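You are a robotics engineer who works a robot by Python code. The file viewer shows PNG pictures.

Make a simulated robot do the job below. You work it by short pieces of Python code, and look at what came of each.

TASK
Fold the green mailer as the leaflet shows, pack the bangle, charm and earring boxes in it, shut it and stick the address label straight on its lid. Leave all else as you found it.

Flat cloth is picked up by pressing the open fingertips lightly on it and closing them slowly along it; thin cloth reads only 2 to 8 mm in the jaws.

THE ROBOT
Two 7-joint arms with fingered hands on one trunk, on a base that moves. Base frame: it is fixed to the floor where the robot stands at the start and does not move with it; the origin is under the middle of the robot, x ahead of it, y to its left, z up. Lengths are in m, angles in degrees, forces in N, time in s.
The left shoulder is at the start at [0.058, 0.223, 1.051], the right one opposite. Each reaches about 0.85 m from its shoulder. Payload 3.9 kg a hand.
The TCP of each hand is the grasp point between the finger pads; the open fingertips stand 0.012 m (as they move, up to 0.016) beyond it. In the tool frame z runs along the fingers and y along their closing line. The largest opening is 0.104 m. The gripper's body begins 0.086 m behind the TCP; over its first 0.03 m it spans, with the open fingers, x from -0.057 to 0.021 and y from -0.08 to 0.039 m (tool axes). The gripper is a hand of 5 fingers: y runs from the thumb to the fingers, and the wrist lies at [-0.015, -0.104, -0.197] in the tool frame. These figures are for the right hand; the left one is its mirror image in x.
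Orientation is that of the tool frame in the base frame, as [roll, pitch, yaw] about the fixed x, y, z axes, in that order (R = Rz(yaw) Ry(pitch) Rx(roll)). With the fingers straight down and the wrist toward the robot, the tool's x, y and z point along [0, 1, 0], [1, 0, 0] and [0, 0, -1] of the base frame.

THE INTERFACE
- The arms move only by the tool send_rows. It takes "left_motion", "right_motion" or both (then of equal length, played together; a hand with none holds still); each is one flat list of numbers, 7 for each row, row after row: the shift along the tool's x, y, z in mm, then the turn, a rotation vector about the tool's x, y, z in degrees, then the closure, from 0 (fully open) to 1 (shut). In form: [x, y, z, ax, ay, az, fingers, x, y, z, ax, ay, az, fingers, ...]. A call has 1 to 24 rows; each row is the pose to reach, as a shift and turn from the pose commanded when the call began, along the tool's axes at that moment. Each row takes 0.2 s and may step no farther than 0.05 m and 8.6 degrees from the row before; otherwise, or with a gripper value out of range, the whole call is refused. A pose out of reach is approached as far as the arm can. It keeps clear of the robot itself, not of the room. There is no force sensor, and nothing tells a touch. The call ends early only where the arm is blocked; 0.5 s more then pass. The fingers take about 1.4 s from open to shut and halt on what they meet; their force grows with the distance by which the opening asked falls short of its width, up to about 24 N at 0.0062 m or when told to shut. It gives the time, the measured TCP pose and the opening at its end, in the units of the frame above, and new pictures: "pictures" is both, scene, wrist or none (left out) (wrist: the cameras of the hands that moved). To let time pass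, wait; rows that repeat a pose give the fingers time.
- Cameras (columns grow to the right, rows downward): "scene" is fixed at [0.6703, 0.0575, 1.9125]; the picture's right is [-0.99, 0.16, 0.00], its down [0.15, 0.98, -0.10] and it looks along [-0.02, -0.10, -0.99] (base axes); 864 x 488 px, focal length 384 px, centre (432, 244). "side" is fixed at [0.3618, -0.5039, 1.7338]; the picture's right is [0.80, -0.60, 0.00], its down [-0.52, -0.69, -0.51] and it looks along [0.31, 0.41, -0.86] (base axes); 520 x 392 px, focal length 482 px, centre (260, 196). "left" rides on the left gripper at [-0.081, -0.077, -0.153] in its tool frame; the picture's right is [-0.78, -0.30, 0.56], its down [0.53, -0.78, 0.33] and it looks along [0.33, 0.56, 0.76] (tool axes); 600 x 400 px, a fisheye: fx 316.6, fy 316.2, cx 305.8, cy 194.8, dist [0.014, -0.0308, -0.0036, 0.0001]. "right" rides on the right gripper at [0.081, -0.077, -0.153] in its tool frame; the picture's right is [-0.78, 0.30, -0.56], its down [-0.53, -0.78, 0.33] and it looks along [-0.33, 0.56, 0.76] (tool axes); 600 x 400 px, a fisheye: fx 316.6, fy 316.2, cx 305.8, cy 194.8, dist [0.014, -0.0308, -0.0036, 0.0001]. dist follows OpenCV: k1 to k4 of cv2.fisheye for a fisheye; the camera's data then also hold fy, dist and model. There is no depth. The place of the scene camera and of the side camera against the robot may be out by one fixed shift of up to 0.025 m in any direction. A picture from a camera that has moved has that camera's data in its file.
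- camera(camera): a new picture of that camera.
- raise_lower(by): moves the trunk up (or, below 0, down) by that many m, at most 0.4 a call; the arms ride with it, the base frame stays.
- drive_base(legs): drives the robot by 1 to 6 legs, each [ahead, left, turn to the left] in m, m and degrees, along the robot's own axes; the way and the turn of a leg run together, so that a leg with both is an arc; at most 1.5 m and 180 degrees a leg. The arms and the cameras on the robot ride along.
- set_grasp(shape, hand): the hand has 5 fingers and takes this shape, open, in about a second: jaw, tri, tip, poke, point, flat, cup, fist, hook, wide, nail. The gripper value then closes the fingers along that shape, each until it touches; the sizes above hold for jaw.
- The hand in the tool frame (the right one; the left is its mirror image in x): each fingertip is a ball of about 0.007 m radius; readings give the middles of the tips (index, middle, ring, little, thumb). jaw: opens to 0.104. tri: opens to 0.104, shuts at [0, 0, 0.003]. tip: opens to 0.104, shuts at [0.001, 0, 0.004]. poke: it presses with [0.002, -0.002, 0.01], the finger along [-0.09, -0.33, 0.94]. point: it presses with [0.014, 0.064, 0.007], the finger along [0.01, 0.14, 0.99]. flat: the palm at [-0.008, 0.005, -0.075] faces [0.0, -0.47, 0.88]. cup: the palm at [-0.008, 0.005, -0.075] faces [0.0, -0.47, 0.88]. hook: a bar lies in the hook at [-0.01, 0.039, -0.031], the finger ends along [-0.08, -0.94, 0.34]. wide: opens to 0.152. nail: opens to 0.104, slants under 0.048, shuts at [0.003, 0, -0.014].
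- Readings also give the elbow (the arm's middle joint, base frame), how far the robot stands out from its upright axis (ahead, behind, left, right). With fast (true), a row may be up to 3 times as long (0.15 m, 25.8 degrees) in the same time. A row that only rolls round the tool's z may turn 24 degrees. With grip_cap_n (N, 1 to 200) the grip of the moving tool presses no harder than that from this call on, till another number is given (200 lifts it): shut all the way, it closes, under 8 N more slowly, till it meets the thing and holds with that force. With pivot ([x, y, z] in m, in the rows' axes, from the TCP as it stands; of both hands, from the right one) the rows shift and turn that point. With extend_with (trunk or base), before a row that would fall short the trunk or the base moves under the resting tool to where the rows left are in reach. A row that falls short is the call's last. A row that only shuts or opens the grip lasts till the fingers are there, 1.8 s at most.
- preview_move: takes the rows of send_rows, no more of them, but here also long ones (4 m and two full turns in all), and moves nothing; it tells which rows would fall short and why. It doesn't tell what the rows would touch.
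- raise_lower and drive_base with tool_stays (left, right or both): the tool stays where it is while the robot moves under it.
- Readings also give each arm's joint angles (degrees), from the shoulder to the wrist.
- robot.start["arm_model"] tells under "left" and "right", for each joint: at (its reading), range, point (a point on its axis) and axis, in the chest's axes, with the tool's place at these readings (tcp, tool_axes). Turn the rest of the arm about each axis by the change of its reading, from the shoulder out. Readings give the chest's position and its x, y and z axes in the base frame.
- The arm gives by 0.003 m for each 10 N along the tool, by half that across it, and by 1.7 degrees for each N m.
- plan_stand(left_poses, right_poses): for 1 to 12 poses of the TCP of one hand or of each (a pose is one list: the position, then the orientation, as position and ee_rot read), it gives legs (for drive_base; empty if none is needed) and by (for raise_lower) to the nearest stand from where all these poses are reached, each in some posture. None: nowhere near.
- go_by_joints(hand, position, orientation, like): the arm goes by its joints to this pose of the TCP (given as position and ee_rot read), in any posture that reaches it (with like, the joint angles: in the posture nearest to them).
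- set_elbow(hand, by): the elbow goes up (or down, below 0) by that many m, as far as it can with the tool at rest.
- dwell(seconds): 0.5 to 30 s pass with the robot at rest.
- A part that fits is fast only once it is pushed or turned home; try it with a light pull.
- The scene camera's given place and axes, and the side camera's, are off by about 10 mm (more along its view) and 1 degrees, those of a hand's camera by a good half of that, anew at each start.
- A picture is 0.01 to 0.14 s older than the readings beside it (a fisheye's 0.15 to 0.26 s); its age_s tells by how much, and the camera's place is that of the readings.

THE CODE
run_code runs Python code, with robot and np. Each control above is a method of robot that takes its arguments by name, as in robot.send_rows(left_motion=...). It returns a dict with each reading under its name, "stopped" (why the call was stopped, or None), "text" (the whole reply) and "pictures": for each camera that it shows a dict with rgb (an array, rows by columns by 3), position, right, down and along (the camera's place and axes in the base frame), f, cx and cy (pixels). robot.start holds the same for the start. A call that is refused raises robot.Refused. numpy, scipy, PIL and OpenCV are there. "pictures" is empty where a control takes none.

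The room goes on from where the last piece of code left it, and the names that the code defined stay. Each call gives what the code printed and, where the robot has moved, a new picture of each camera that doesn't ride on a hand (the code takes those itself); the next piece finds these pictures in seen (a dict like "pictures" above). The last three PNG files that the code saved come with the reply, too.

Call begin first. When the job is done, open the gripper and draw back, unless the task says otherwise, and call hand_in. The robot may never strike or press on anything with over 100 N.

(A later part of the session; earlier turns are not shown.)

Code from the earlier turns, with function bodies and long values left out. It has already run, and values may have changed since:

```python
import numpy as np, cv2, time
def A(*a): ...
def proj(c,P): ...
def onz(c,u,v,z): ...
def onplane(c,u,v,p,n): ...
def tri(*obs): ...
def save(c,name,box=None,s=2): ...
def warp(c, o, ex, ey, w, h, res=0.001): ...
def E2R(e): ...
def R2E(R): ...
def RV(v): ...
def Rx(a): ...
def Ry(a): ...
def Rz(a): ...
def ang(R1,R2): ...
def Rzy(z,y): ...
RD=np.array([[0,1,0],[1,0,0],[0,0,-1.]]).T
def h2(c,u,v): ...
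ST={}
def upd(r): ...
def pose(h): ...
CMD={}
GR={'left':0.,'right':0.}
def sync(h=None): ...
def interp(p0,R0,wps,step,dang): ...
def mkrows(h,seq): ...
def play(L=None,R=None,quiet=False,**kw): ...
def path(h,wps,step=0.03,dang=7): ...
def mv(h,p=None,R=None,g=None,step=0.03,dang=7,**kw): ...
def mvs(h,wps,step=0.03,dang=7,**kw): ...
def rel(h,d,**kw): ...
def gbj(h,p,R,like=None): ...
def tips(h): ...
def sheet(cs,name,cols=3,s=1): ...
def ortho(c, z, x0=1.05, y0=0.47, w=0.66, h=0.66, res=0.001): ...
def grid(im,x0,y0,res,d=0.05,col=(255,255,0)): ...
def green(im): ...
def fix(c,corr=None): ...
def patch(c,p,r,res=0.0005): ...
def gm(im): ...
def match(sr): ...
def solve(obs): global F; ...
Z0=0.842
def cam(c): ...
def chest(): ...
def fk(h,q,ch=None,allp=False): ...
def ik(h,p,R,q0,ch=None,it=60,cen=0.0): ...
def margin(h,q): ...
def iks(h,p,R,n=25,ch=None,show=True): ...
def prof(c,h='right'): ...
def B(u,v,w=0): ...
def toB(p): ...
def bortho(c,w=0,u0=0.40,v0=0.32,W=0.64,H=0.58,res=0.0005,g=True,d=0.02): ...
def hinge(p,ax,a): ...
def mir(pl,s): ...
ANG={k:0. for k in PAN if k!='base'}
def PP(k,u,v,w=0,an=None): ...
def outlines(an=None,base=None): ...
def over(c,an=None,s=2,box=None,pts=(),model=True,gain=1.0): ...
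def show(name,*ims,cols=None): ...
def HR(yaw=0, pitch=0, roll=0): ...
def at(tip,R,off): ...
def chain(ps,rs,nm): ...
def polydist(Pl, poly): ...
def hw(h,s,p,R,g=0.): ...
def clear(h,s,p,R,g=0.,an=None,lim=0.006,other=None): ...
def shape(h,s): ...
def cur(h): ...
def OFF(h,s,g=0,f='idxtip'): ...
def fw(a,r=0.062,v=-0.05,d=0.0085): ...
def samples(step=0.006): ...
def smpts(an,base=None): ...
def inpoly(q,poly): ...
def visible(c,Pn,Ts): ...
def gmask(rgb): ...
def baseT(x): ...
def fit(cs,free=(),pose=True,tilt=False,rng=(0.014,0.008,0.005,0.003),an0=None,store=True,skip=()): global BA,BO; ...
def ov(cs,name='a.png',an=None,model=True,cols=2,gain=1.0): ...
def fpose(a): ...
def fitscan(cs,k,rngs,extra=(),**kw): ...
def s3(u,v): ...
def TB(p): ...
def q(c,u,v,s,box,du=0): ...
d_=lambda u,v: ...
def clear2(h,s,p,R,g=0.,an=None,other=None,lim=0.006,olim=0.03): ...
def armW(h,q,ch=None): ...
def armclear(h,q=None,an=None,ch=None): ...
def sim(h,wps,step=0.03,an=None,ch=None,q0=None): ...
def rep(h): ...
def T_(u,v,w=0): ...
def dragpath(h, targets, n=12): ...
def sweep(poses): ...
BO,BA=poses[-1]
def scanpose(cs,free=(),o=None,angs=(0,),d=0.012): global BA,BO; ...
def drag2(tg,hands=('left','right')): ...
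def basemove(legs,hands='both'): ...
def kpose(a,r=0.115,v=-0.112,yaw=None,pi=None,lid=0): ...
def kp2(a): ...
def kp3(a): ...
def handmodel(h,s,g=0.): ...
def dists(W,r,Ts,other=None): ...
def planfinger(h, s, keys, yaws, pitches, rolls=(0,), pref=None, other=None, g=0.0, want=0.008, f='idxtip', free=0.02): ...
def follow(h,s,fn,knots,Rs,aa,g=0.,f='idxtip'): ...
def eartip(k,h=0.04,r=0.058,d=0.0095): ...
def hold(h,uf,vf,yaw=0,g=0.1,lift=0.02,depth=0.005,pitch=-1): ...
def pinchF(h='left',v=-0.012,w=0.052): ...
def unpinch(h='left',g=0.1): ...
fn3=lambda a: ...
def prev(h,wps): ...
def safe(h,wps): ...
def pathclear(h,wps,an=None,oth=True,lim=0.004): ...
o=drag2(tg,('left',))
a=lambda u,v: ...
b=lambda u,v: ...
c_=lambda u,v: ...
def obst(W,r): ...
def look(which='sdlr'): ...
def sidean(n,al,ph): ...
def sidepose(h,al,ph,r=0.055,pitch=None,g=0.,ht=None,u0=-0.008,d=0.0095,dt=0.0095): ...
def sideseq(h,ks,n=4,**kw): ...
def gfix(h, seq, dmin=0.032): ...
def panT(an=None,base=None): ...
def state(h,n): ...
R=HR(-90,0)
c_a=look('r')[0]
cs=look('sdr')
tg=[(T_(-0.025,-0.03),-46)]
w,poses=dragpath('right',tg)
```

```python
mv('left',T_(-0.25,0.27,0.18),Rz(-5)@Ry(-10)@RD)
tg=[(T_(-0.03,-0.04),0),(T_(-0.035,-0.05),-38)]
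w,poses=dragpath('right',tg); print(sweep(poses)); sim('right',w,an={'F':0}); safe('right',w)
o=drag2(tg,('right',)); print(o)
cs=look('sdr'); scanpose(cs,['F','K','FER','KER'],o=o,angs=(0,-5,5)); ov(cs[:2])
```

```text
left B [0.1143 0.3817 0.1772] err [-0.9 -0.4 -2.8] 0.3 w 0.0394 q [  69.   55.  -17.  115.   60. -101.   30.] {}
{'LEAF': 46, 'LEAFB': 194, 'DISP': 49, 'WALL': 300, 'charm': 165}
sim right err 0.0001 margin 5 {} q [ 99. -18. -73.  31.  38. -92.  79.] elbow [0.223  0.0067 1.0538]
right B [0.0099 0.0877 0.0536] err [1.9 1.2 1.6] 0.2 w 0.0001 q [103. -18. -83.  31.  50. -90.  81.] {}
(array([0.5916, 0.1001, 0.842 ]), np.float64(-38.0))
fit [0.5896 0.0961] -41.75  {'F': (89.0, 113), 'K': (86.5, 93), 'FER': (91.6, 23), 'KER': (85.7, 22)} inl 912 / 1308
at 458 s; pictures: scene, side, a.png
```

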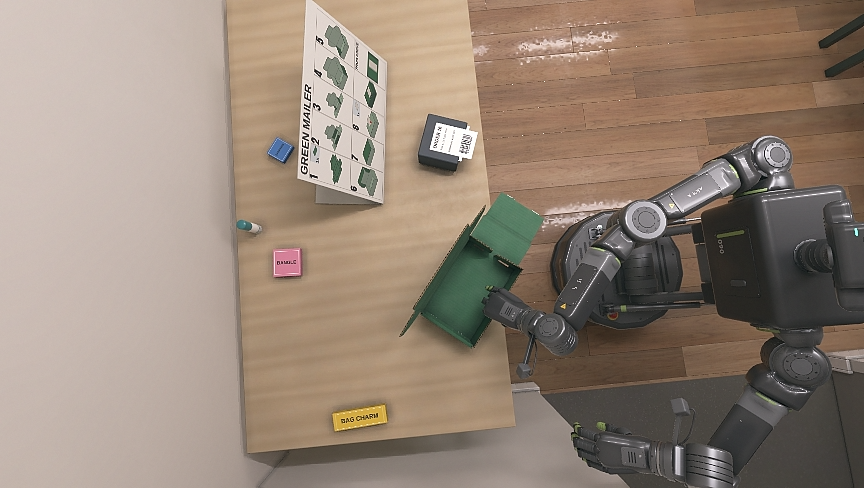

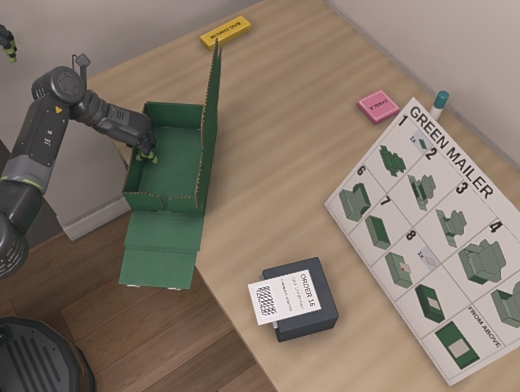

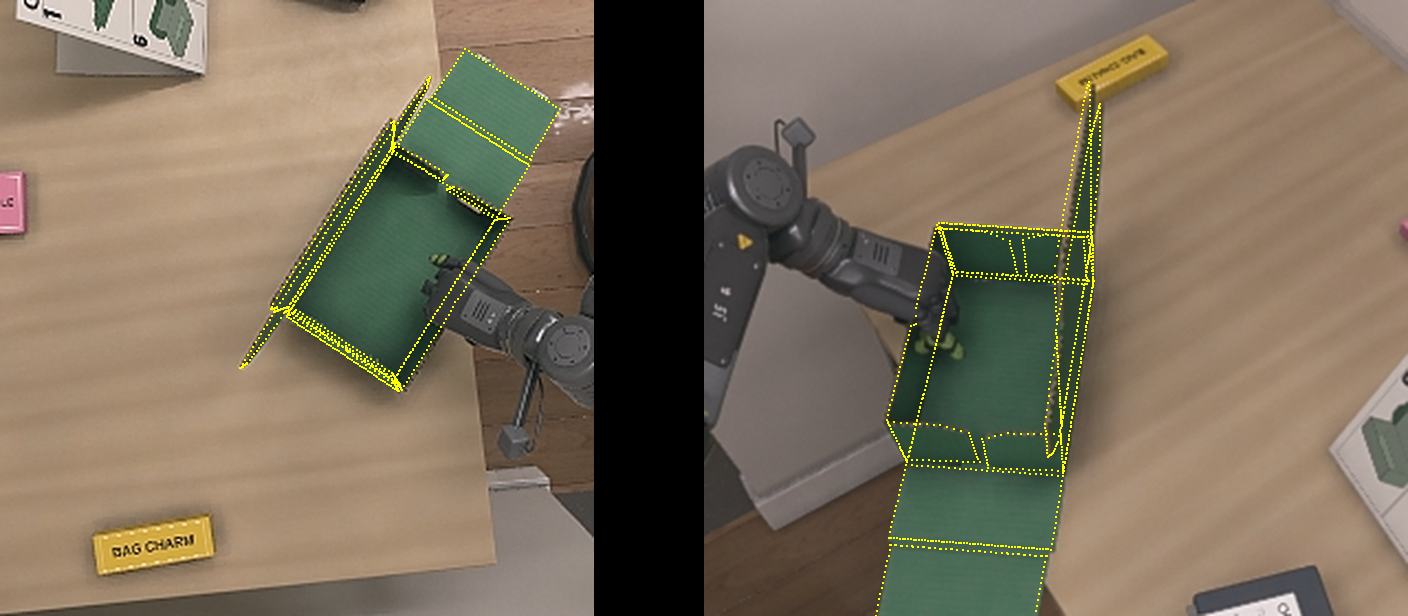

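```python
mv('right',g=0.5,quiet=True); rel('right',A(0,0,0.08),quiet=True)
w=[(B(-0.10,-0.10,0.16),Rz(-5)@RD),(B(-0.02,-0.30,0.14),HR(90,15))]
print(pathclear('right',w)); sim('right',w); mvs('right',w); mv('right',g=0,quiet=True)
cs=look('sdr'); fit(cs,['F','K','FER','KER'])
R=HR(0,-1); p=at(B(-0.02,0.03,0.0075),R,OFF('left','jaw',0.1,'midtip'))
w=[(p+A(0,0,0.11),R),(p+A(0,0,0.02),R)]
print(pathclear('left',w)); sim('left',w); safe('left',w)
mv('left',*w[0],g=0.1); hold('left',-0.02,0.03,depth=0.006)
cs=look(); fit(cs,['F','K','FER','KER'])
keysR=[(-12,0,0.06,50,None),(0,0,0.06,50,None),(15,14,0.06,50,None),(30,27,0.06,50,None),(50,30,0.06,50,None),(70,33,0.06,50,None),(90,36,0.06,50,None),(90,55,0.058,48,None),
      (90,70,0.056,None,0.04),(90,90,0.054,None,0.04)]
w=[sidepose('right',al,ph,r,pi,0.,ht)[:2] for al,ph,r,pi,ht in keysR]
for al,ph,r,pi,ht in keysR:
    p,R,g,pitch,an=sidepose('right',al,ph,r,pi,0.,ht)
    print(al,ph,{k:v for k,v in clear2('right','jaw',p,R,g,an={k:max(v,0) for k,v in an.items()},other=cur('left'),lim=0.004).items() if k[:2]!='IR'},end=';')
p,R=w[0]; pre=[(p+Rz(BA)@A(0,-0.06,0.12),HR(90,35)),(p+Rz(BA)@A(0,-0.05,0.0),R),(p,R)]
print(pathclear('right',pre)); sim('right',pre+w); safe('right',pre+w); ov(cs[2:],gain=1.3)
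```

```text
STOPPED None
["right hand out of reach, approached as far as the arm can: row 3 (row 3: the arm would meet the robot's body; short by 0.015 m and 0.0 degrees)", "right joints allow a turn about the tool's z of: [0.0, -100.0]"]
right wanted [0.5403 0.1555 0.974 ]
right B [-0.0753  0.013   0.1194] err [0. 0. 0.] 0.0 w 0.0519 q [109. -21. -79.  22.  50. -92.  74.] {}
{}
sim right err 0.0002 margin 14 {} q [ 85.  64. -53. 107. 100. -63. -11.] elbow [ 0.0549 -0.392   1.0225]
right B [-0.0223 -0.2996  0.1374] err [-1.5  1.8 -2.6] 0.5 w 0.0517 q [ 89.  65. -59. 108. 100. -60.  -9.] {}
fit [0.5894 0.0936] -41.66  {'F': (89.4, 214), 'K': (86.1, 98), 'FER': (91.9, 56), 'KER': (87.1, 37)} inl 1274 / 1561
{}
sim left err 0.0002 margin 14 {} q [ 81.  12. -44.  61.  54. -78.  -6.] elbow [0.243  0.3863 0.9621]
left B [-0.0726  0.0159  0.1229] err [-1.1 -3.5  0.8] 0.5 w 0.0951 q [ 90.  10. -42.  59.  56. -86.  -5.] {}
left B [-0.0726  0.0183  0.012 ] err [ 0.5 -1.7  5.9] 1.2 w 0.0932 q [ 77.  13. -43.  64.  52. -76.  -6.] {}
fit [0.5904 0.0959] -41.55  {'F': (89.3, 156), 'K': (86.0, 132), 'FER': (94.3, 67), 'KER': (86.1, 38)} inl 1356 / 1714
-12 0 {};0 0 {};15 14 {};30 27 {};50 30 {};70 33 {};90 36 {};90 55 {};90 70 {'SR:thtip': 2};90 90 {'SR:thtip': 2};{}
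sim right err 0.0001 margin 0 {} q [ 99.  42. -98.  86. 135. -10. -46.] elbow [ 0.1579 -0.316   1.0475]
at 475 s; pictures: scene, side, a.png
```

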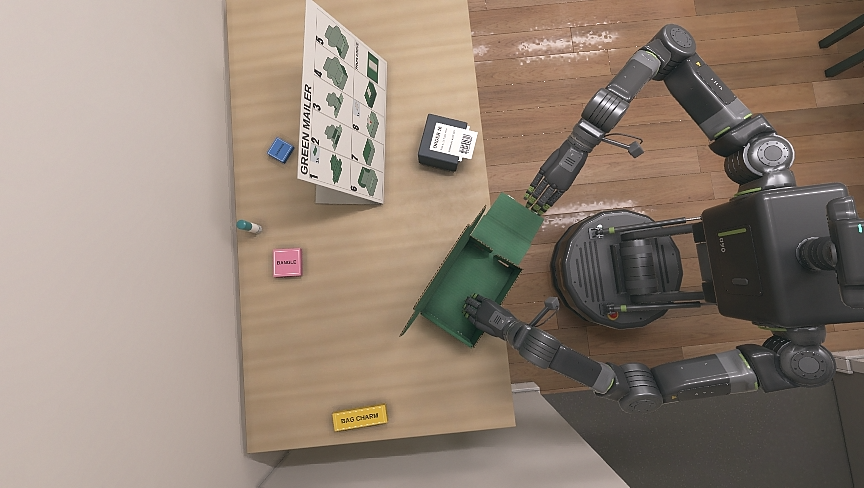

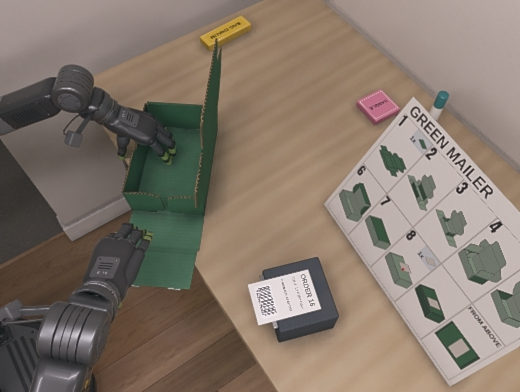

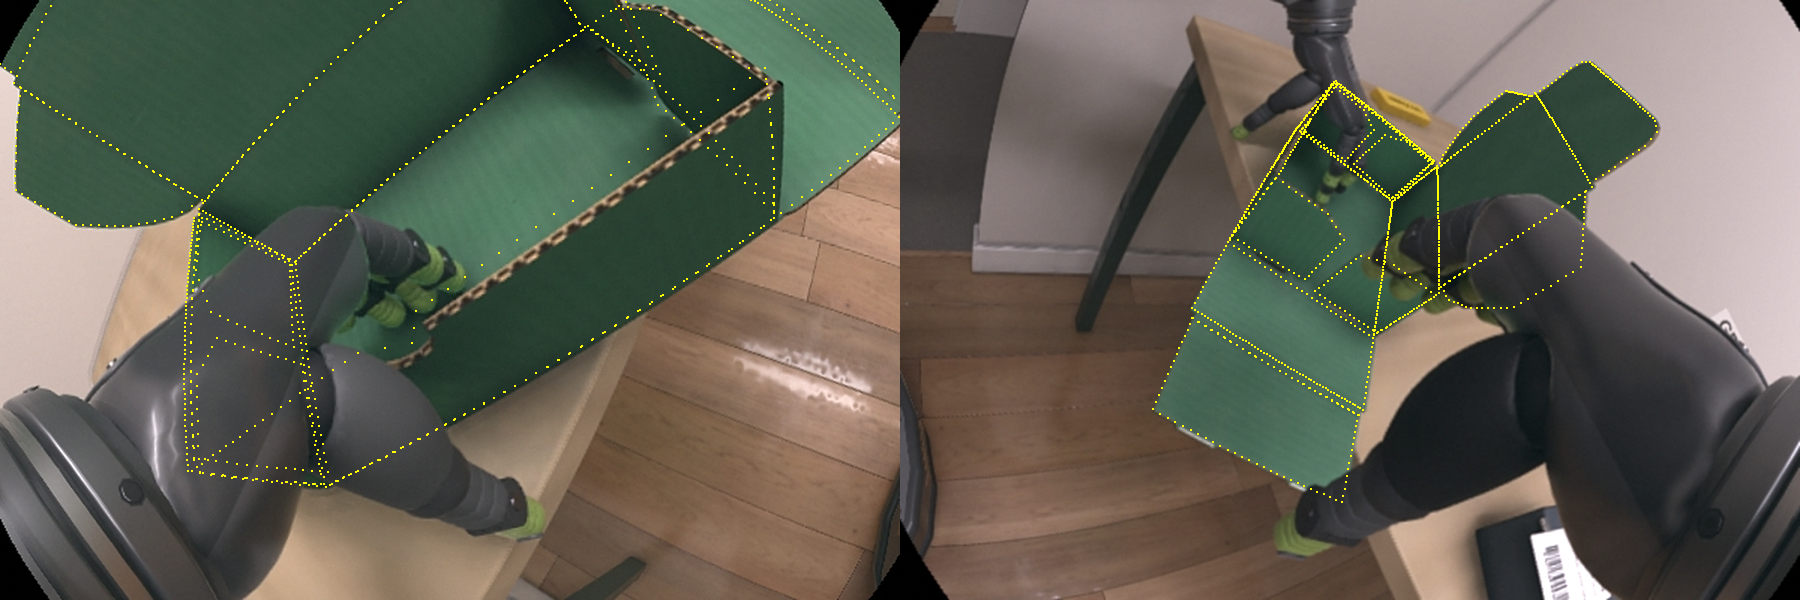

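```python
upd(robot.set_elbow(hand='right',by=-0.08)); rep('right')
sim('right',pre+w); safe('right',pre+w)
mvs('right',pre)
mvs('right',sideseq('right',keysR[:6]))
cs=look(); fit(cs,['SR','IR'],an0=sidean('R',70,33),rng=(0.02,0.012,0.006,0.004)); state('right','R')
mvs('right',sideseq('right',keysR[5:8],n=3))
cs=look(); fit(cs,['SR','IR','F','K'],an0=sidean('R',90,55),rng=(0.015,0.008,0.004)); state('right','R'); ov(cs[2:],gain=1.4)
```

```text
right B [-0.0266 -0.3017  0.1378] err [-4.5  2.2 -2.2] 0.6 w 0.1 q [ 68.  54. -28. 108.  89. -77.  -8.] {}
sim right err 0.0001 margin 33 {} q [ 64.  30. -39.  85.  80. -43. -24.] elbow [ 0.1459 -0.2647  0.8939]
right B [-0.0107 -0.3016 -0.0814] err [-2.3  1.4  0.8] 0.4 w 0.1 q [ 15.  34.  -1.  94. 113. -49. -76.] {}
right B [-0.0092 -0.1852  0.0985] err [-1.8 -0.2  0. ] 0.4 w 0.1018 q [ 46.  38. -21. 101.  90. -40. -33.] {}
fit [0.5927 0.0935] -40.84  {'SR': (69.8, 76), 'IR': (15.1, 96)} inl 1119 / 1536
fingers on flap [[-0.0199, -0.0603, -0.0075], [-0.0029, -0.06, -0.0063], [0.0129, -0.0629, -0.0086]] thumb on wall [-0.0157 -0.0835 -0.0762]
right B [-0.0095 -0.1181  0.0854] err [-1.8  0.1  1.1] 0.6 w 0.1018 q [ 54.  29. -28.  90.  86. -40. -35.] {}
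fit [0.5917 0.0931] -40.8  {'SR': (90.4, 89), 'IR': (26.0, 115), 'F': (88.0, 111), 'K': (85.9, 121)} inl 1180 / 1539
fingers on flap [[-0.0148, -0.0579, -0.0092], [0.0025, -0.0598, -0.0083], [0.018, -0.0596, -0.0114]] thumb on wall [-0.0093 -0.0396 -0.0339]
at 486 s; pictures: scene, side, a.png
```

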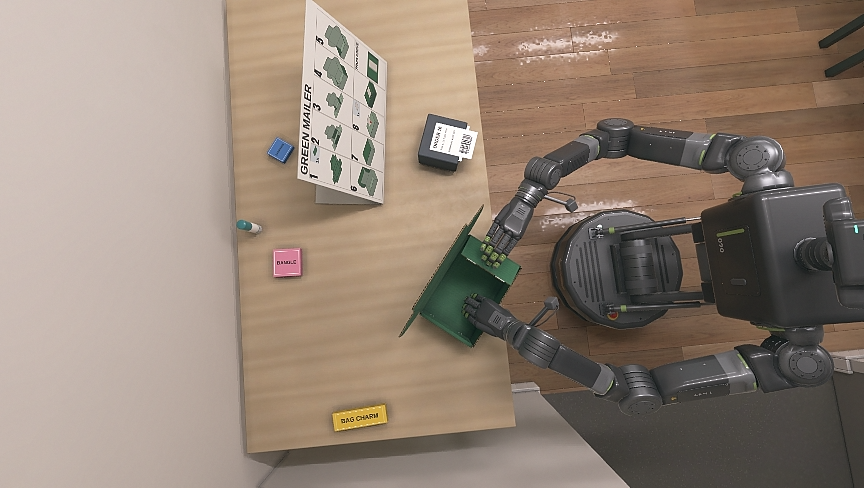

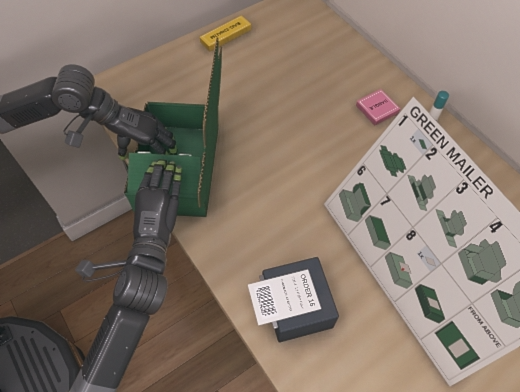

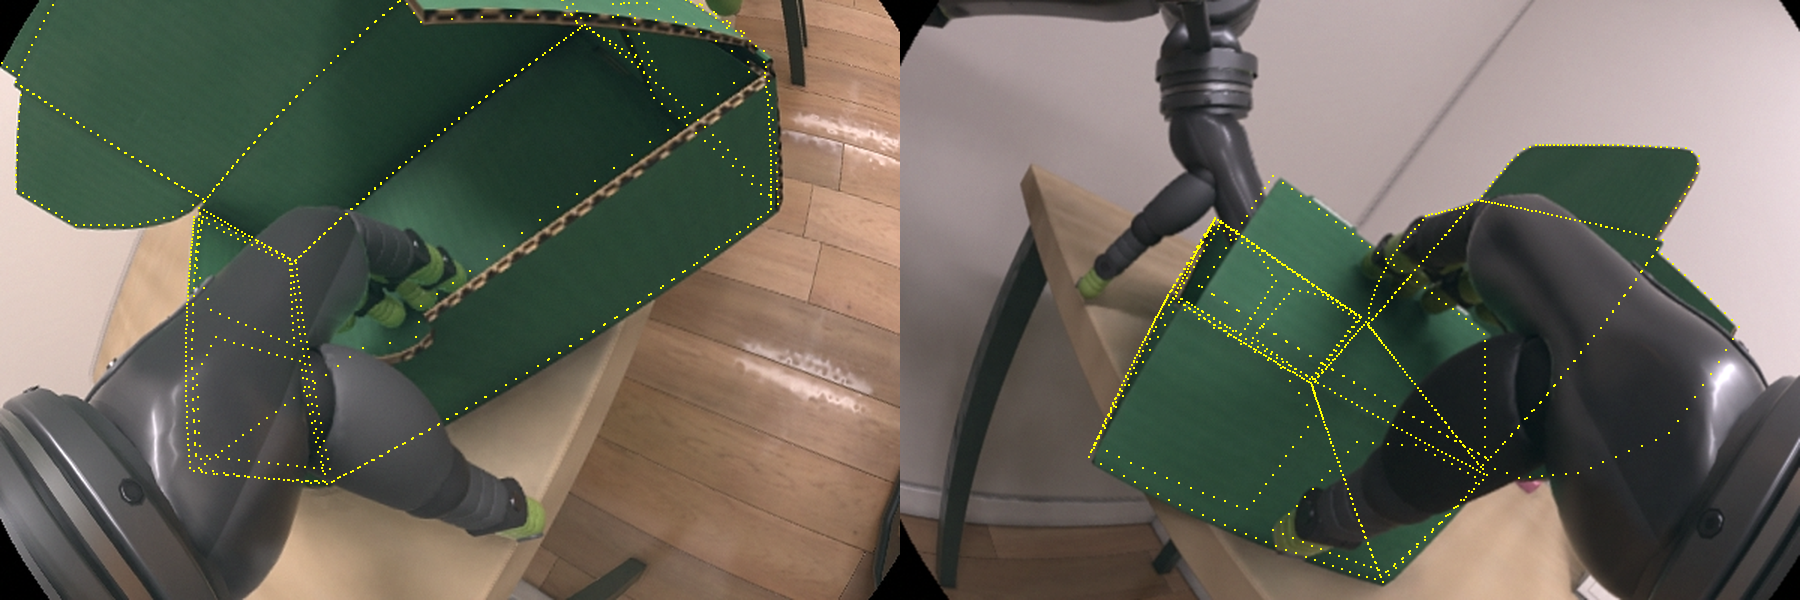

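```python
ks=[(90,55,0.058,48,None),(90,70,0.056,None,0.04),(90,85,0.055,None,0.04)]
mvs('right',gfix('right',sideseq('right',ks,n=5,d=0.0085,dt=0.0115)))
cs=look(); ANG['SR']=90; fitscan(cs,'IR',[36,42],extra=['SR']); state('right','R')
ks=[(90,85,0.053,None,0.04),(90,100,0.053,None,0.038),(90,118,0.054,None,0.036),(90,135,0.055,None,0.033)]
p,R,g,pi,_=sidepose('right',*ks[0][:3],None,0,ks[0][4],d=0.008,dt=0.0105); print(toB(p)-toB(CMD['right'][0]),g,pi)
mvs('right',gfix('right',sideseq('right',ks,n=4,d=0.008,dt=0.0105)))
cs=look(); fitscan(cs,'IR',[60,67],extra=['SR']); state('right','R'); ov(cs[2:],gain=1.6)
```

```text
right B [-0.0107 -0.0996  0.0703] err [-2.5  1.2 -0.8] 0.3 w 0.0803 q [ 61.  29. -35.  86.  79. -44. -26.] {}
fit [0.5918 0.0942] -40.57  {'IR': (40.5, 94), 'SR': (91.8, 97)} inl 1159 / 1508
fingers on flap [[-0.0165, -0.0529, -0.0073], [0.0005, -0.0531, -0.0058], [0.0172, -0.0515, -0.009]] thumb on wall [-0.0114 -0.0383 -0.0156]
[-0.0002  0.0003 -0.0004] 0.288 39.73459580664323
right B [-0.0111 -0.1023  0.0451] err [-3.3  0.9  1.3] 0.4 w 0.0457 q [ 76.  24. -46.  76.  71. -66. -16.] {}
fit [0.5924 0.0952] -40.43  {'IR': (67.9, 66), 'SR': (88.8, 73)} inl 1030 / 1432
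fingers on flap [[-0.0169, -0.0545, -0.0077], [-0.0004, -0.055, -0.0089], [0.0158, -0.0517, -0.0087]] thumb on wall [-0.0121 -0.0358 -0.0063]
at 493 s; pictures: scene, side, a.png
```

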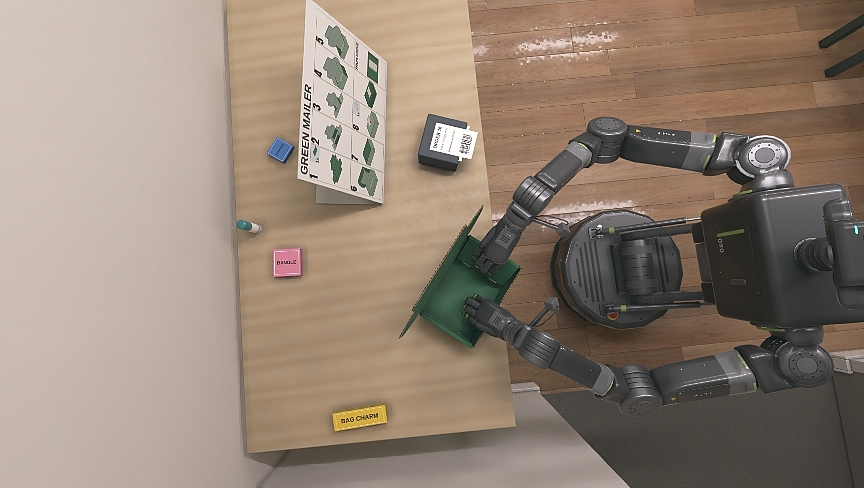

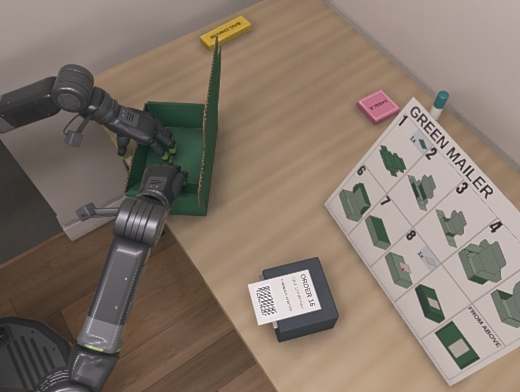

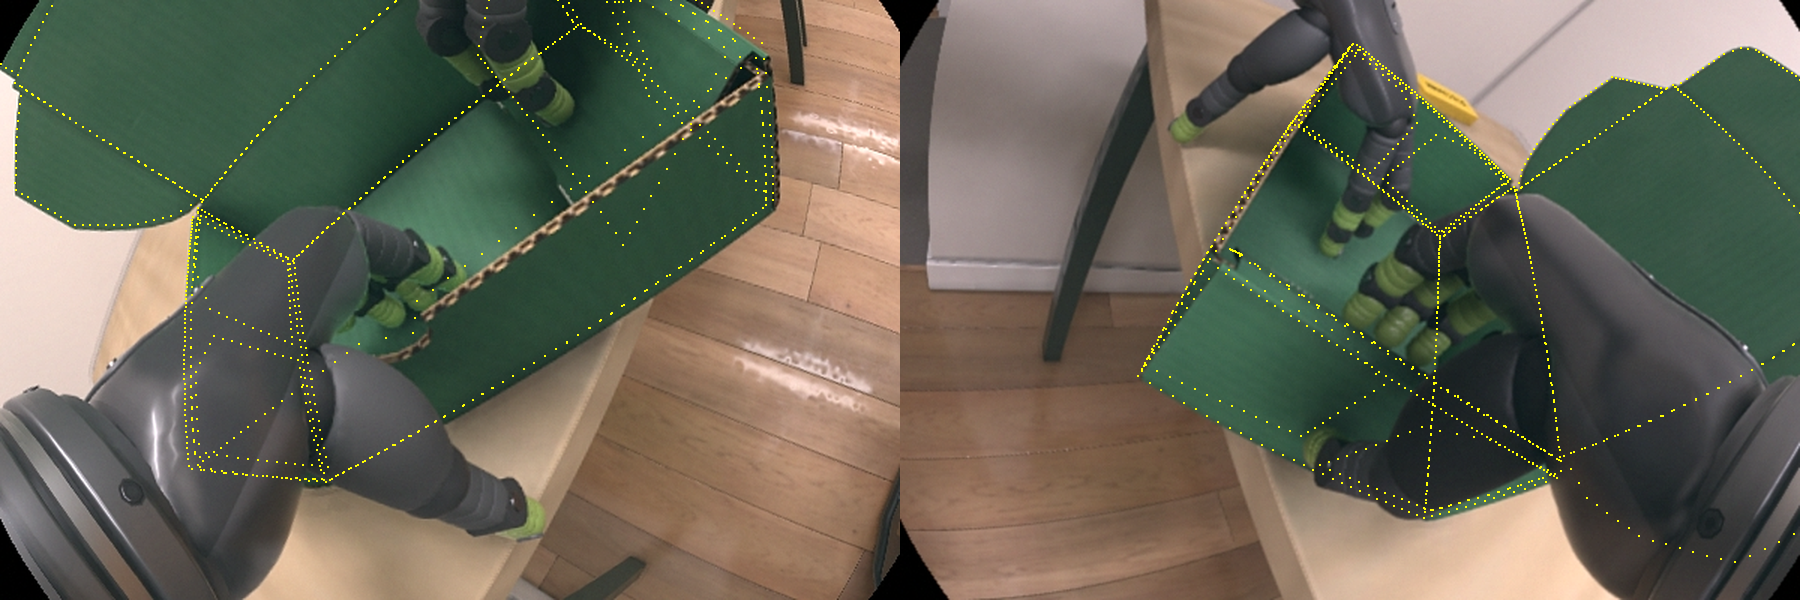

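```python
ks=[(90,135,0.055,None,0.033),(90,148,0.056,None,0.029),(90,158,0.057,None,0.025)]
mvs('right',gfix('right',sideseq('right',ks,n=3,d=0.008,dt=0.011))); print(GR['right'],A(ST['right_fingertips'])[:,1])
R=HR(90,0)
mv('right',B(-0.007,-0.107,0.021),R,g=0.66,step=0.004,dang=2); print(A(ST['right_fingertips'])[:,1])
for g,v in[(0.74,0.111),(0.82,0.1135),(0.9,0.115),(1.0,0.116)]:
    mv('right',B(-0.007,-v,0.021),R,g=g,quiet=True); upd(robot.dwell(seconds=0.6)); rep('right'); print(A(ST['right_fingertips'])[:,1])
cs=look()
show('a.png',over(cs[2],s=3,box=(260,0,560,200),model=False,gain=2.2),over(cs[3],s=3,box=(120,140,420,340),model=False,gain=1.6),cols=2)
```

```text
right B [-0.0095 -0.1102  0.0313] err [-2.4 -0.5  0.4] 0.5 w 0.0312 q [ 79.  23. -49.  72.  70. -72. -15.] {}
0.681 [ 0.0214  0.0231  0.0268  0.0235 -0.0145]
right B [-0.0082 -0.1073  0.0225] err [-1.1  0.6  1.5] 0.5 w 0.0339 q [ 81.  20. -51.  68.  69. -75. -15.] {}
[ 0.0248  0.0248  0.0268  0.0246 -0.0175]
right B [-0.0086 -0.111   0.0214] err [-1.2  1.1  0.4] 0.2 w 0.028 q [ 81.  20. -51.  68.  70. -76. -16.] {}
[ 0.0219  0.0232  0.0216  0.0208 -0.0165]
right B [-0.0078 -0.1143  0.0213] err [-1.1 -0.1  0.3] 0.4 w 0.0205 q [ 81.  21. -51.  68.  70. -76. -16.] {}
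[ 0.0168  0.0178  0.0182  0.0177 -0.0119]
right B [-0.0086 -0.1149  0.0201] err [-1.1  1.1 -0.9] 0.5 w 0.0127 q [ 81.  21. -51.  69.  70. -76. -15.] {}
[ 0.0123  0.0131  0.0129  0.0125 -0.0071]
right B [-0.0085 -0.1151  0.0204] err [-0.6  1.7 -0.6] 0.4 w 0.0114 q [ 81.  21. -51.  69.  70. -76. -15.] {}
[ 0.0125  0.0138  0.0127  0.0125 -0.0062]
at 502 s; pictures: scene, side, a.png
```

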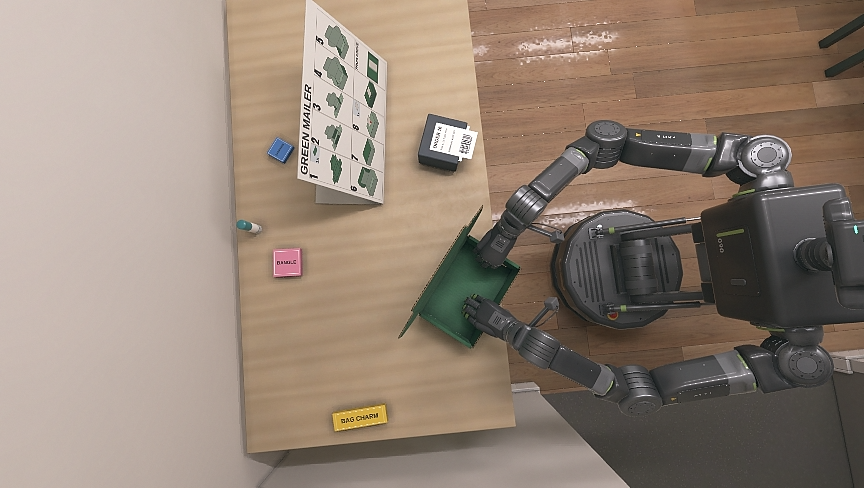

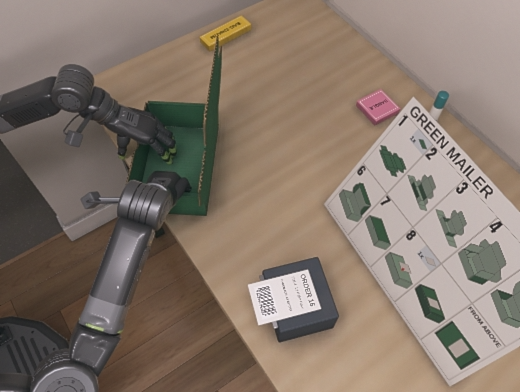

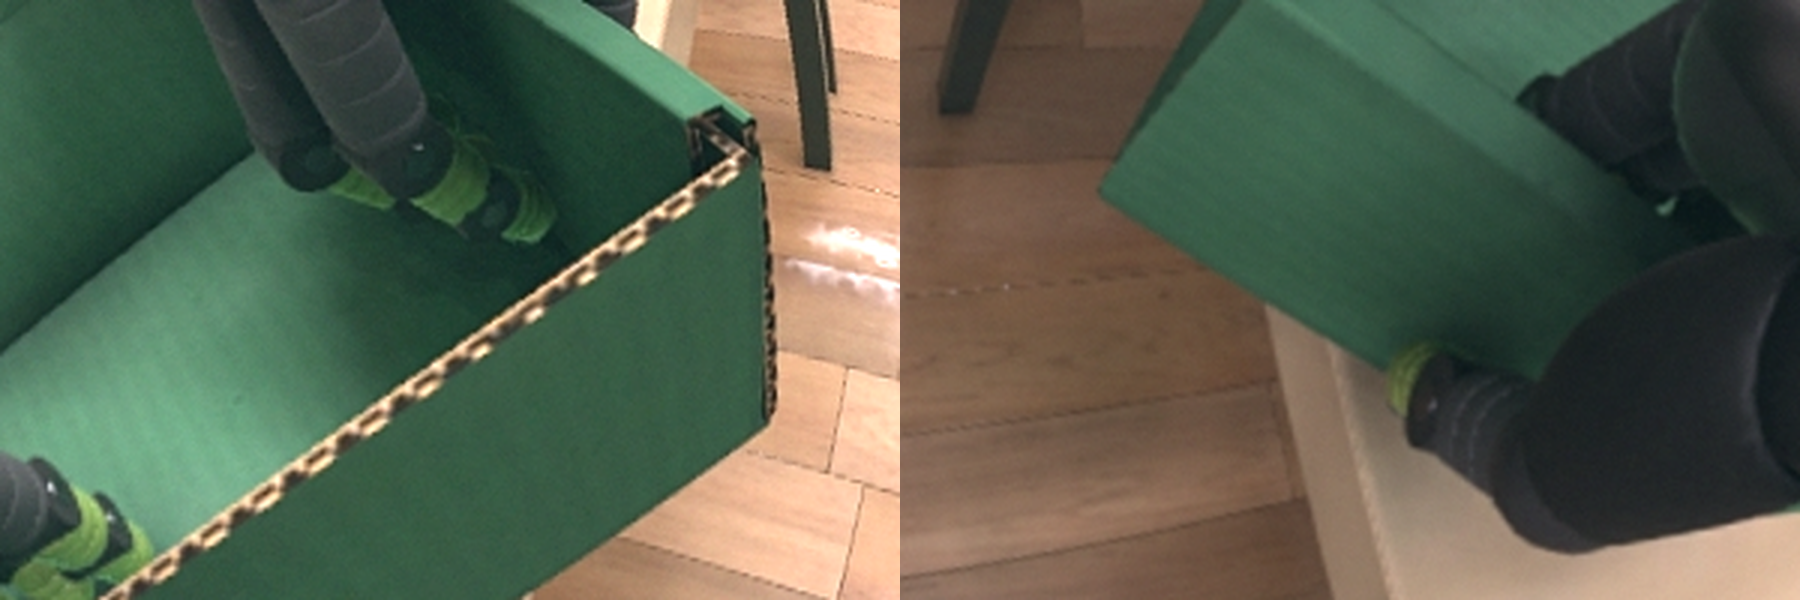

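```python
for g in(0.85,0.75,0.6):
    mv('right',g=g,quiet=True)
rel('right',A(0,0,0.10),step=0.01)
cs=look(); fit(cs,['IR','SR','F','K','lid'],an0={'IR':89,'SR':90})
show('a.png',over(cs[2],s=3,box=(260,0,560,200),model=False,gain=2.2),over(cs[3],s=3,box=(120,140,420,340),model=False,gain=1.6),cols=2)
```

```text
right B [-0.0079 -0.1156  0.1207] err [-0.5  0.9 -0.3] 0.4 w 0.0419 q [ 91.  19. -48.  65.  72. -85. -14.] {}
fit [0.5929 0.0958] -40.34  {'IR': (89.8, 41), 'SR': (89.6, 67), 'F': (89.7, 102), 'K': (81.6, 130), 'lid': (5.8, 92)} inl 1082 / 1466
at 509 s; pictures: scene, side, a.png
```

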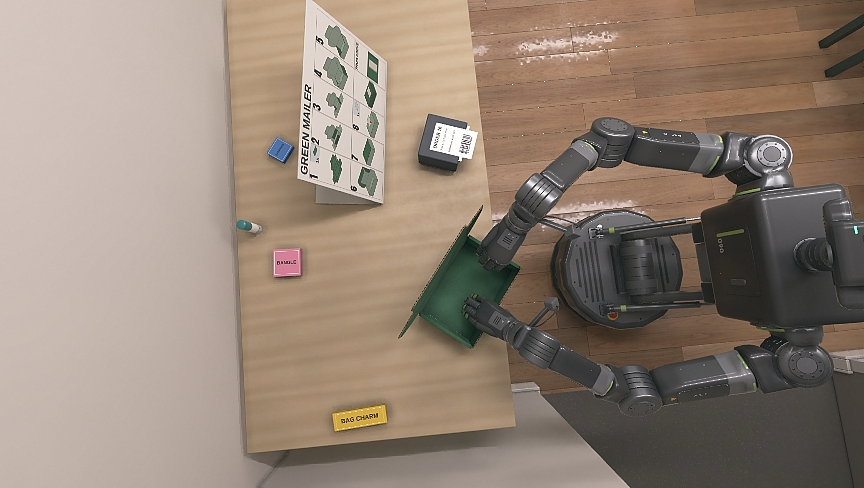

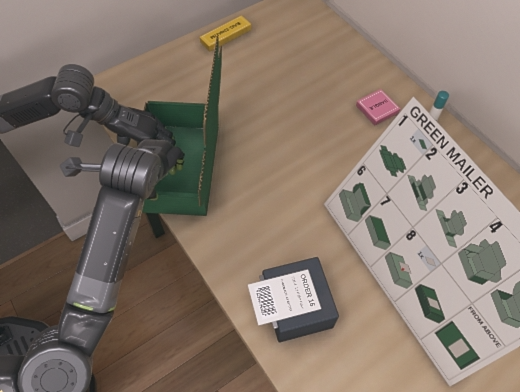

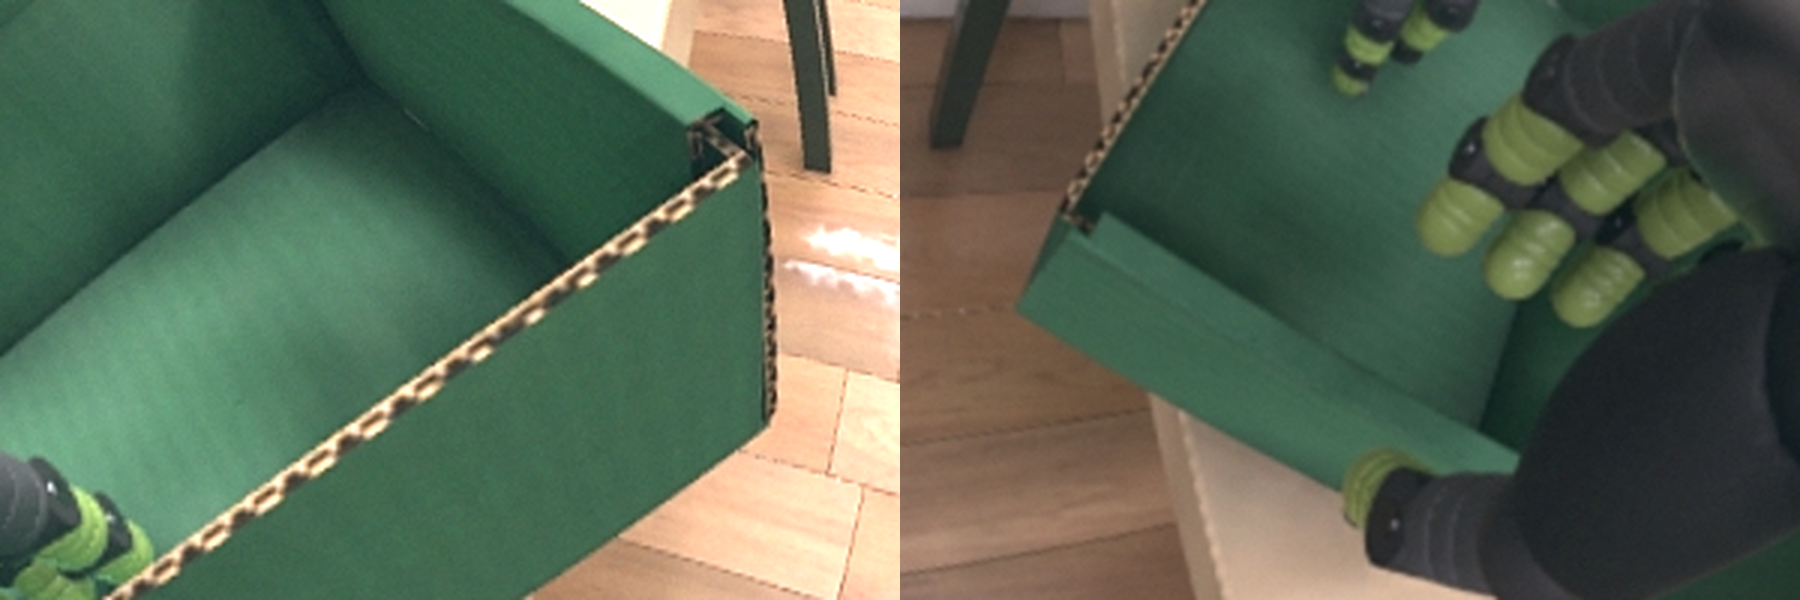

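```python
ANG.update(SR=90,IR=90,PR=90,FER=90,KER=90,K=86,lid=0)
fit(cs,['K'])
w=[(B(-0.01,-0.2,0.15),HR(90,10)),(B(0.02,-0.30,0.16),HR(100,25))]
print(pathclear('right',w)); mvs('right',w); shape('right','point')
def wingan(k,e,lid0=0): return {k:e,'lid':lid0+17*np.clip(e/25,0,1)*max(np.cos(np.radians(e)),-0.1)}
def wingtip(k,s=0.074,r=0.056,d=0.009):
    sv=1 if k[1]=='L' else -1
    return lambda e: PP(k,0.1543+s,sv*(0.11+r),-d,wingan(k,e))
knW=[-15,0,25,50,75,100]; fnW=wingtip('WR')
RsW=planfinger('right','point',[(fnW(e),wingan('WR',max(e,0))) for e in knW],range(70,151,10),range(10,51,10),pref=(110,30,0),other=cur('left'))
w=follow('right','point',fnW,knW,RsW,np.arange(-15,101,5))
p,R=w[0]; pre=[(p+Rz(BA)@A(0.01,-0.05,0.0),R),(p,R)]
print(pathclear('right',pre)); sim('right',pre+w); safe('right',pre+w)
```

```text
fit [0.5932 0.0955] -40.64  {'K': (85.5, 98)} inl 1058 / 1378
{}
right B [ 0.0166 -0.2966  0.1573] err [-0.4  4.7 -2.7] 0.6 w 0.0419 q [ 68.  48. -22.  90. 101. -78. -32.] {}
[((120, 30, 0), 22), ((120, 30, 0), 9), ((120, 30, 0), 18), ((120, 30, 0), 19), ((120, 30, 0), 18), ((120, 30, 0), 14)]
{}
sim right err 0.0513 margin 0 {} q [100.  13. -29.   7.  96. -93. -85.] elbow [ 0.2291 -0.18    1.0694]
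right hand would fall short: row 1, 2, 3, 4, 5, 6, 7, 8, 9, 10, 24 (row 1: the arm is stretched; short by 0.036 m and 5.0 degrees; the last pose is in reach with the trunk moved by -0.05 m; with extend_with the robot looks for a place from which the rows are in reach)
Traceback (most recent call last):
  File "code81", line 14, in <module>
    print(pathclear('right',pre)); sim('right',pre+w); safe('right',pre+w)
                                                       ~~~~^^^^^^^^^^^^^^^
  File "code55", line 10, in safe
    if not t.startswith('every'): print(t); raise RuntimeError('not in reach')
                                            ^^^^^^^^^^^^^^^^^^^^^^^^^^^^^^^^^^
RuntimeError: not in reach
at 513 s; pictures: scene, side
```

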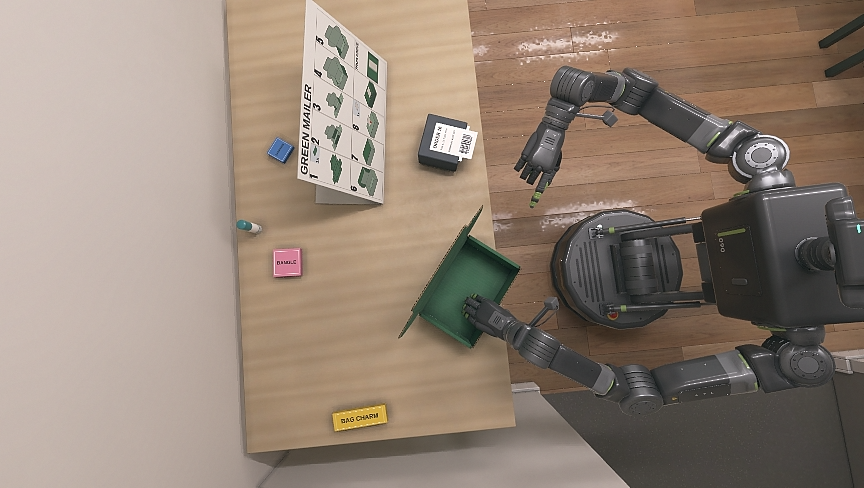

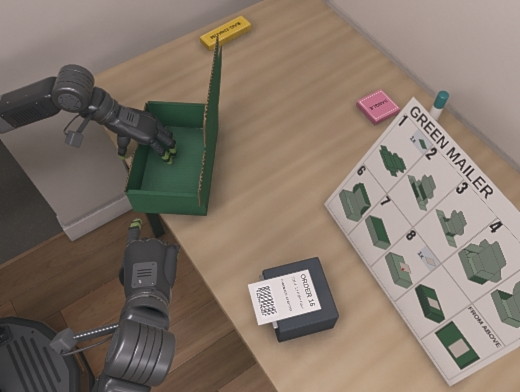

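```python
rel('left',A(0,0,0.02),quiet=True)
basemove([[0.13,-0.07,0]]); rep('left')
hold('left',-0.02,0.0,depth=0.006)
cs=look(); fit(cs,['K'])
RsW=planfinger('right','point',[(fnW(e),wingan('WR',max(e,0))) for e in knW],range(70,151,10),range(10,51,10),pref=(95,30,0),other=cur('left'))
w=follow('right','point',fnW,knW,RsW,np.arange(-15,101,5))
p,R=w[0]; pre=[(p+Rz(BA)@A(0.01,-0.05,0.0),R),(p,R)]
print(pathclear('right',pre)); sim('right',pre+w); safe('right',pre+w)
mvs('right',pre); mvs('right',w[:13])
cs=look(); fit(cs,['WR','lid'],an0=wingan('WR',45),rng=(0.025,0.015,0.008,0.004)); ov(cs[:2])
```

```text
base None [-0.0065, 0.0495, -2.9]
left B [-0.0748  0.0161  0.0261] err [ 0.  -0.7 -0. ] 0.2 w 0.0947 q [ 65.  33. -37. 104.  59. -89.   8.] {}
left B [-0.0726 -0.0123  0.0127] err [ 0.2 -2.2  6.6] 1.2 w 0.0933 q [ 62.  32. -39. 108.  55. -88.  13.] {}
fit [0.5936 0.0959] -40.63  {'K': (85.6, 109)} inl 1229 / 1559
[((110, 40, 0), 20), ((110, 40, 0), 8), ((100, 30, 0), 13), ((100, 30, 0), 17), ((100, 30, 0), 19), ((100, 30, 0), 17)]
{}
sim right err 0.0001 margin 27 {} q [ 64.  38. -32. 104.  86. -62. -16.] elbow [ 0.2524 -0.383   0.911 ]
right B [ 0.1414 -0.2035  0.1095] err [-0.9 -0.4  0.2] 0.4 w 0.0 q [ 60.  37. -20.  82. 108. -72. -51.] {}
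right B [ 0.067  -0.2098  0.1158] err [ 1.  -3.8  0.5] 0.2 w 0.0959 q [ 58.  45. -26. 109.  91. -62. -19.] {}
fit [0.5882 0.0975] -44.16  {'WR': (40.9, 31), 'lid': (5.2, 59)} inl 985 / 1342
at 528 s; pictures: scene, side, a.png
```

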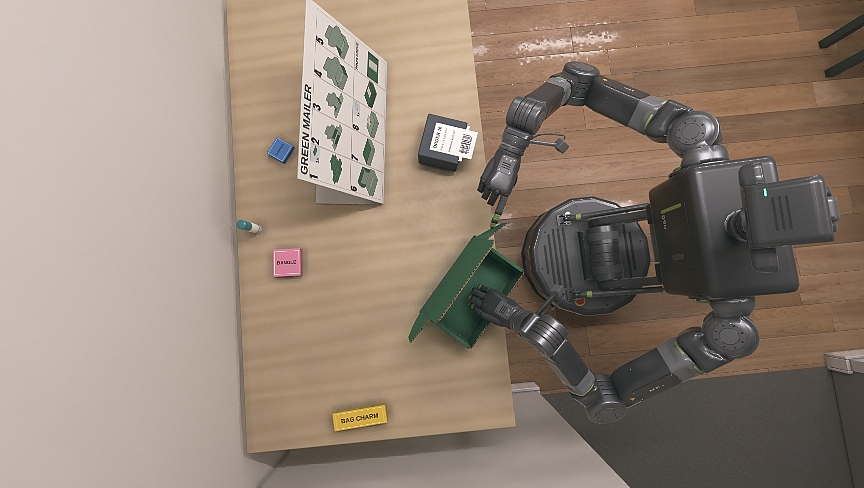

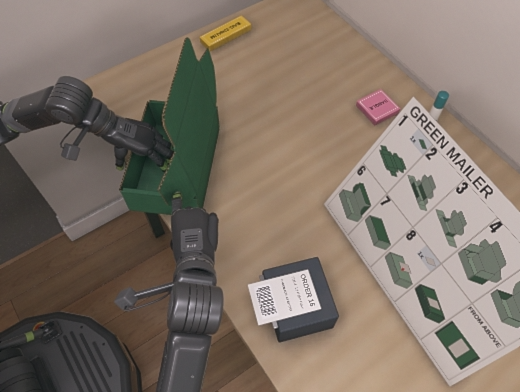

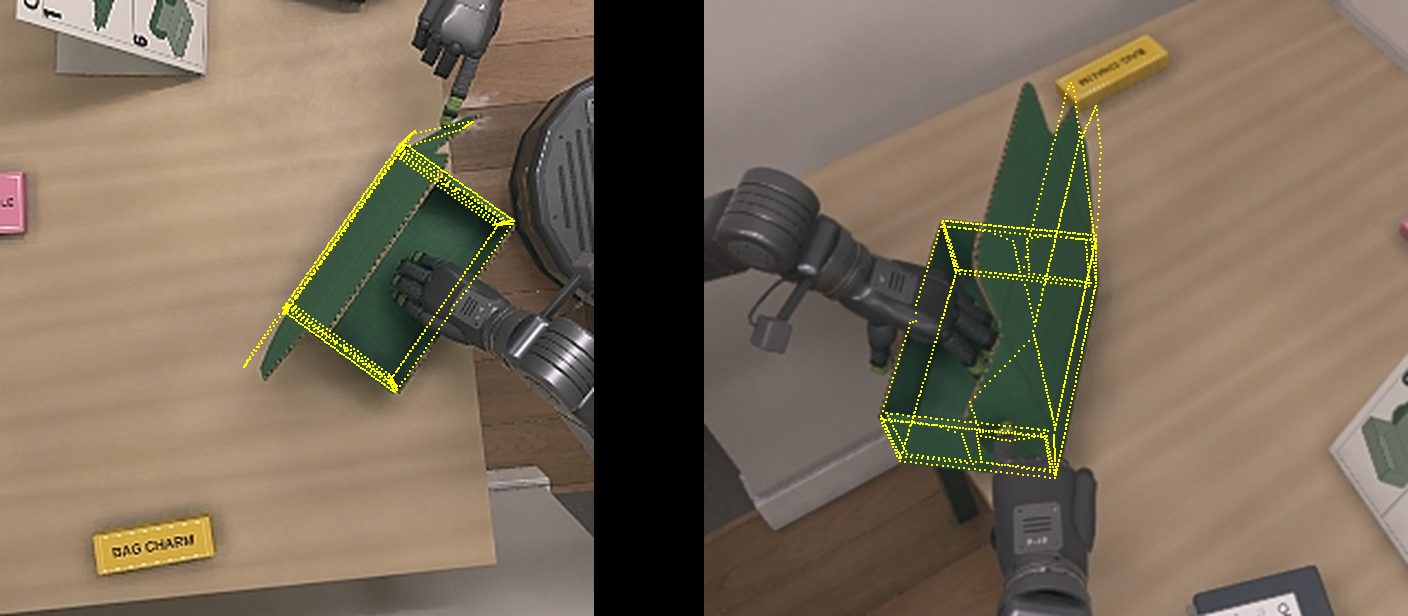

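```python
import io,contextlib,itertools
def fitgrid(cs,grid_,extra=(),**kw):
    best=None; ks=list(grid_)
    for vals in itertools.product(*grid_.values()):
        b=io.StringIO()
        with contextlib.redirect_stdout(b): x,an=fit(cs,ks+list(extra),an0=dict(zip(ks,vals)),store=False,rng=(0.012,0.005),pose=False)
        n=int(b.getvalue().split('inl')[1].split('/')[0])
        if best is None or n>best[0]: best=(n,an)
    return fit(cs,ks+list(extra),an0=best[1],rng=(0.006,0.003),**kw)
ANG['K']=89
fitgrid(cs,{'lid':[8,14,20],'WR':[15,28,40]})
def onpanel(h,k,i=0):
    return (np.r_[tips(h)[i],1]@np.linalg.inv(panT()[k]).T)[:3]
print(onpanel('right','WR')-A(0.1543,-0.11,0)); ov(cs,gain=1.3)
```

```text
fit [0.5886 0.0971] -44.17  {'lid': (10.9, 59), 'WR': (20.6, 77)} inl 1165 / 1424
[ 0.0726 -0.043  -0.0076]
at 528 s; pictures: a.png
```

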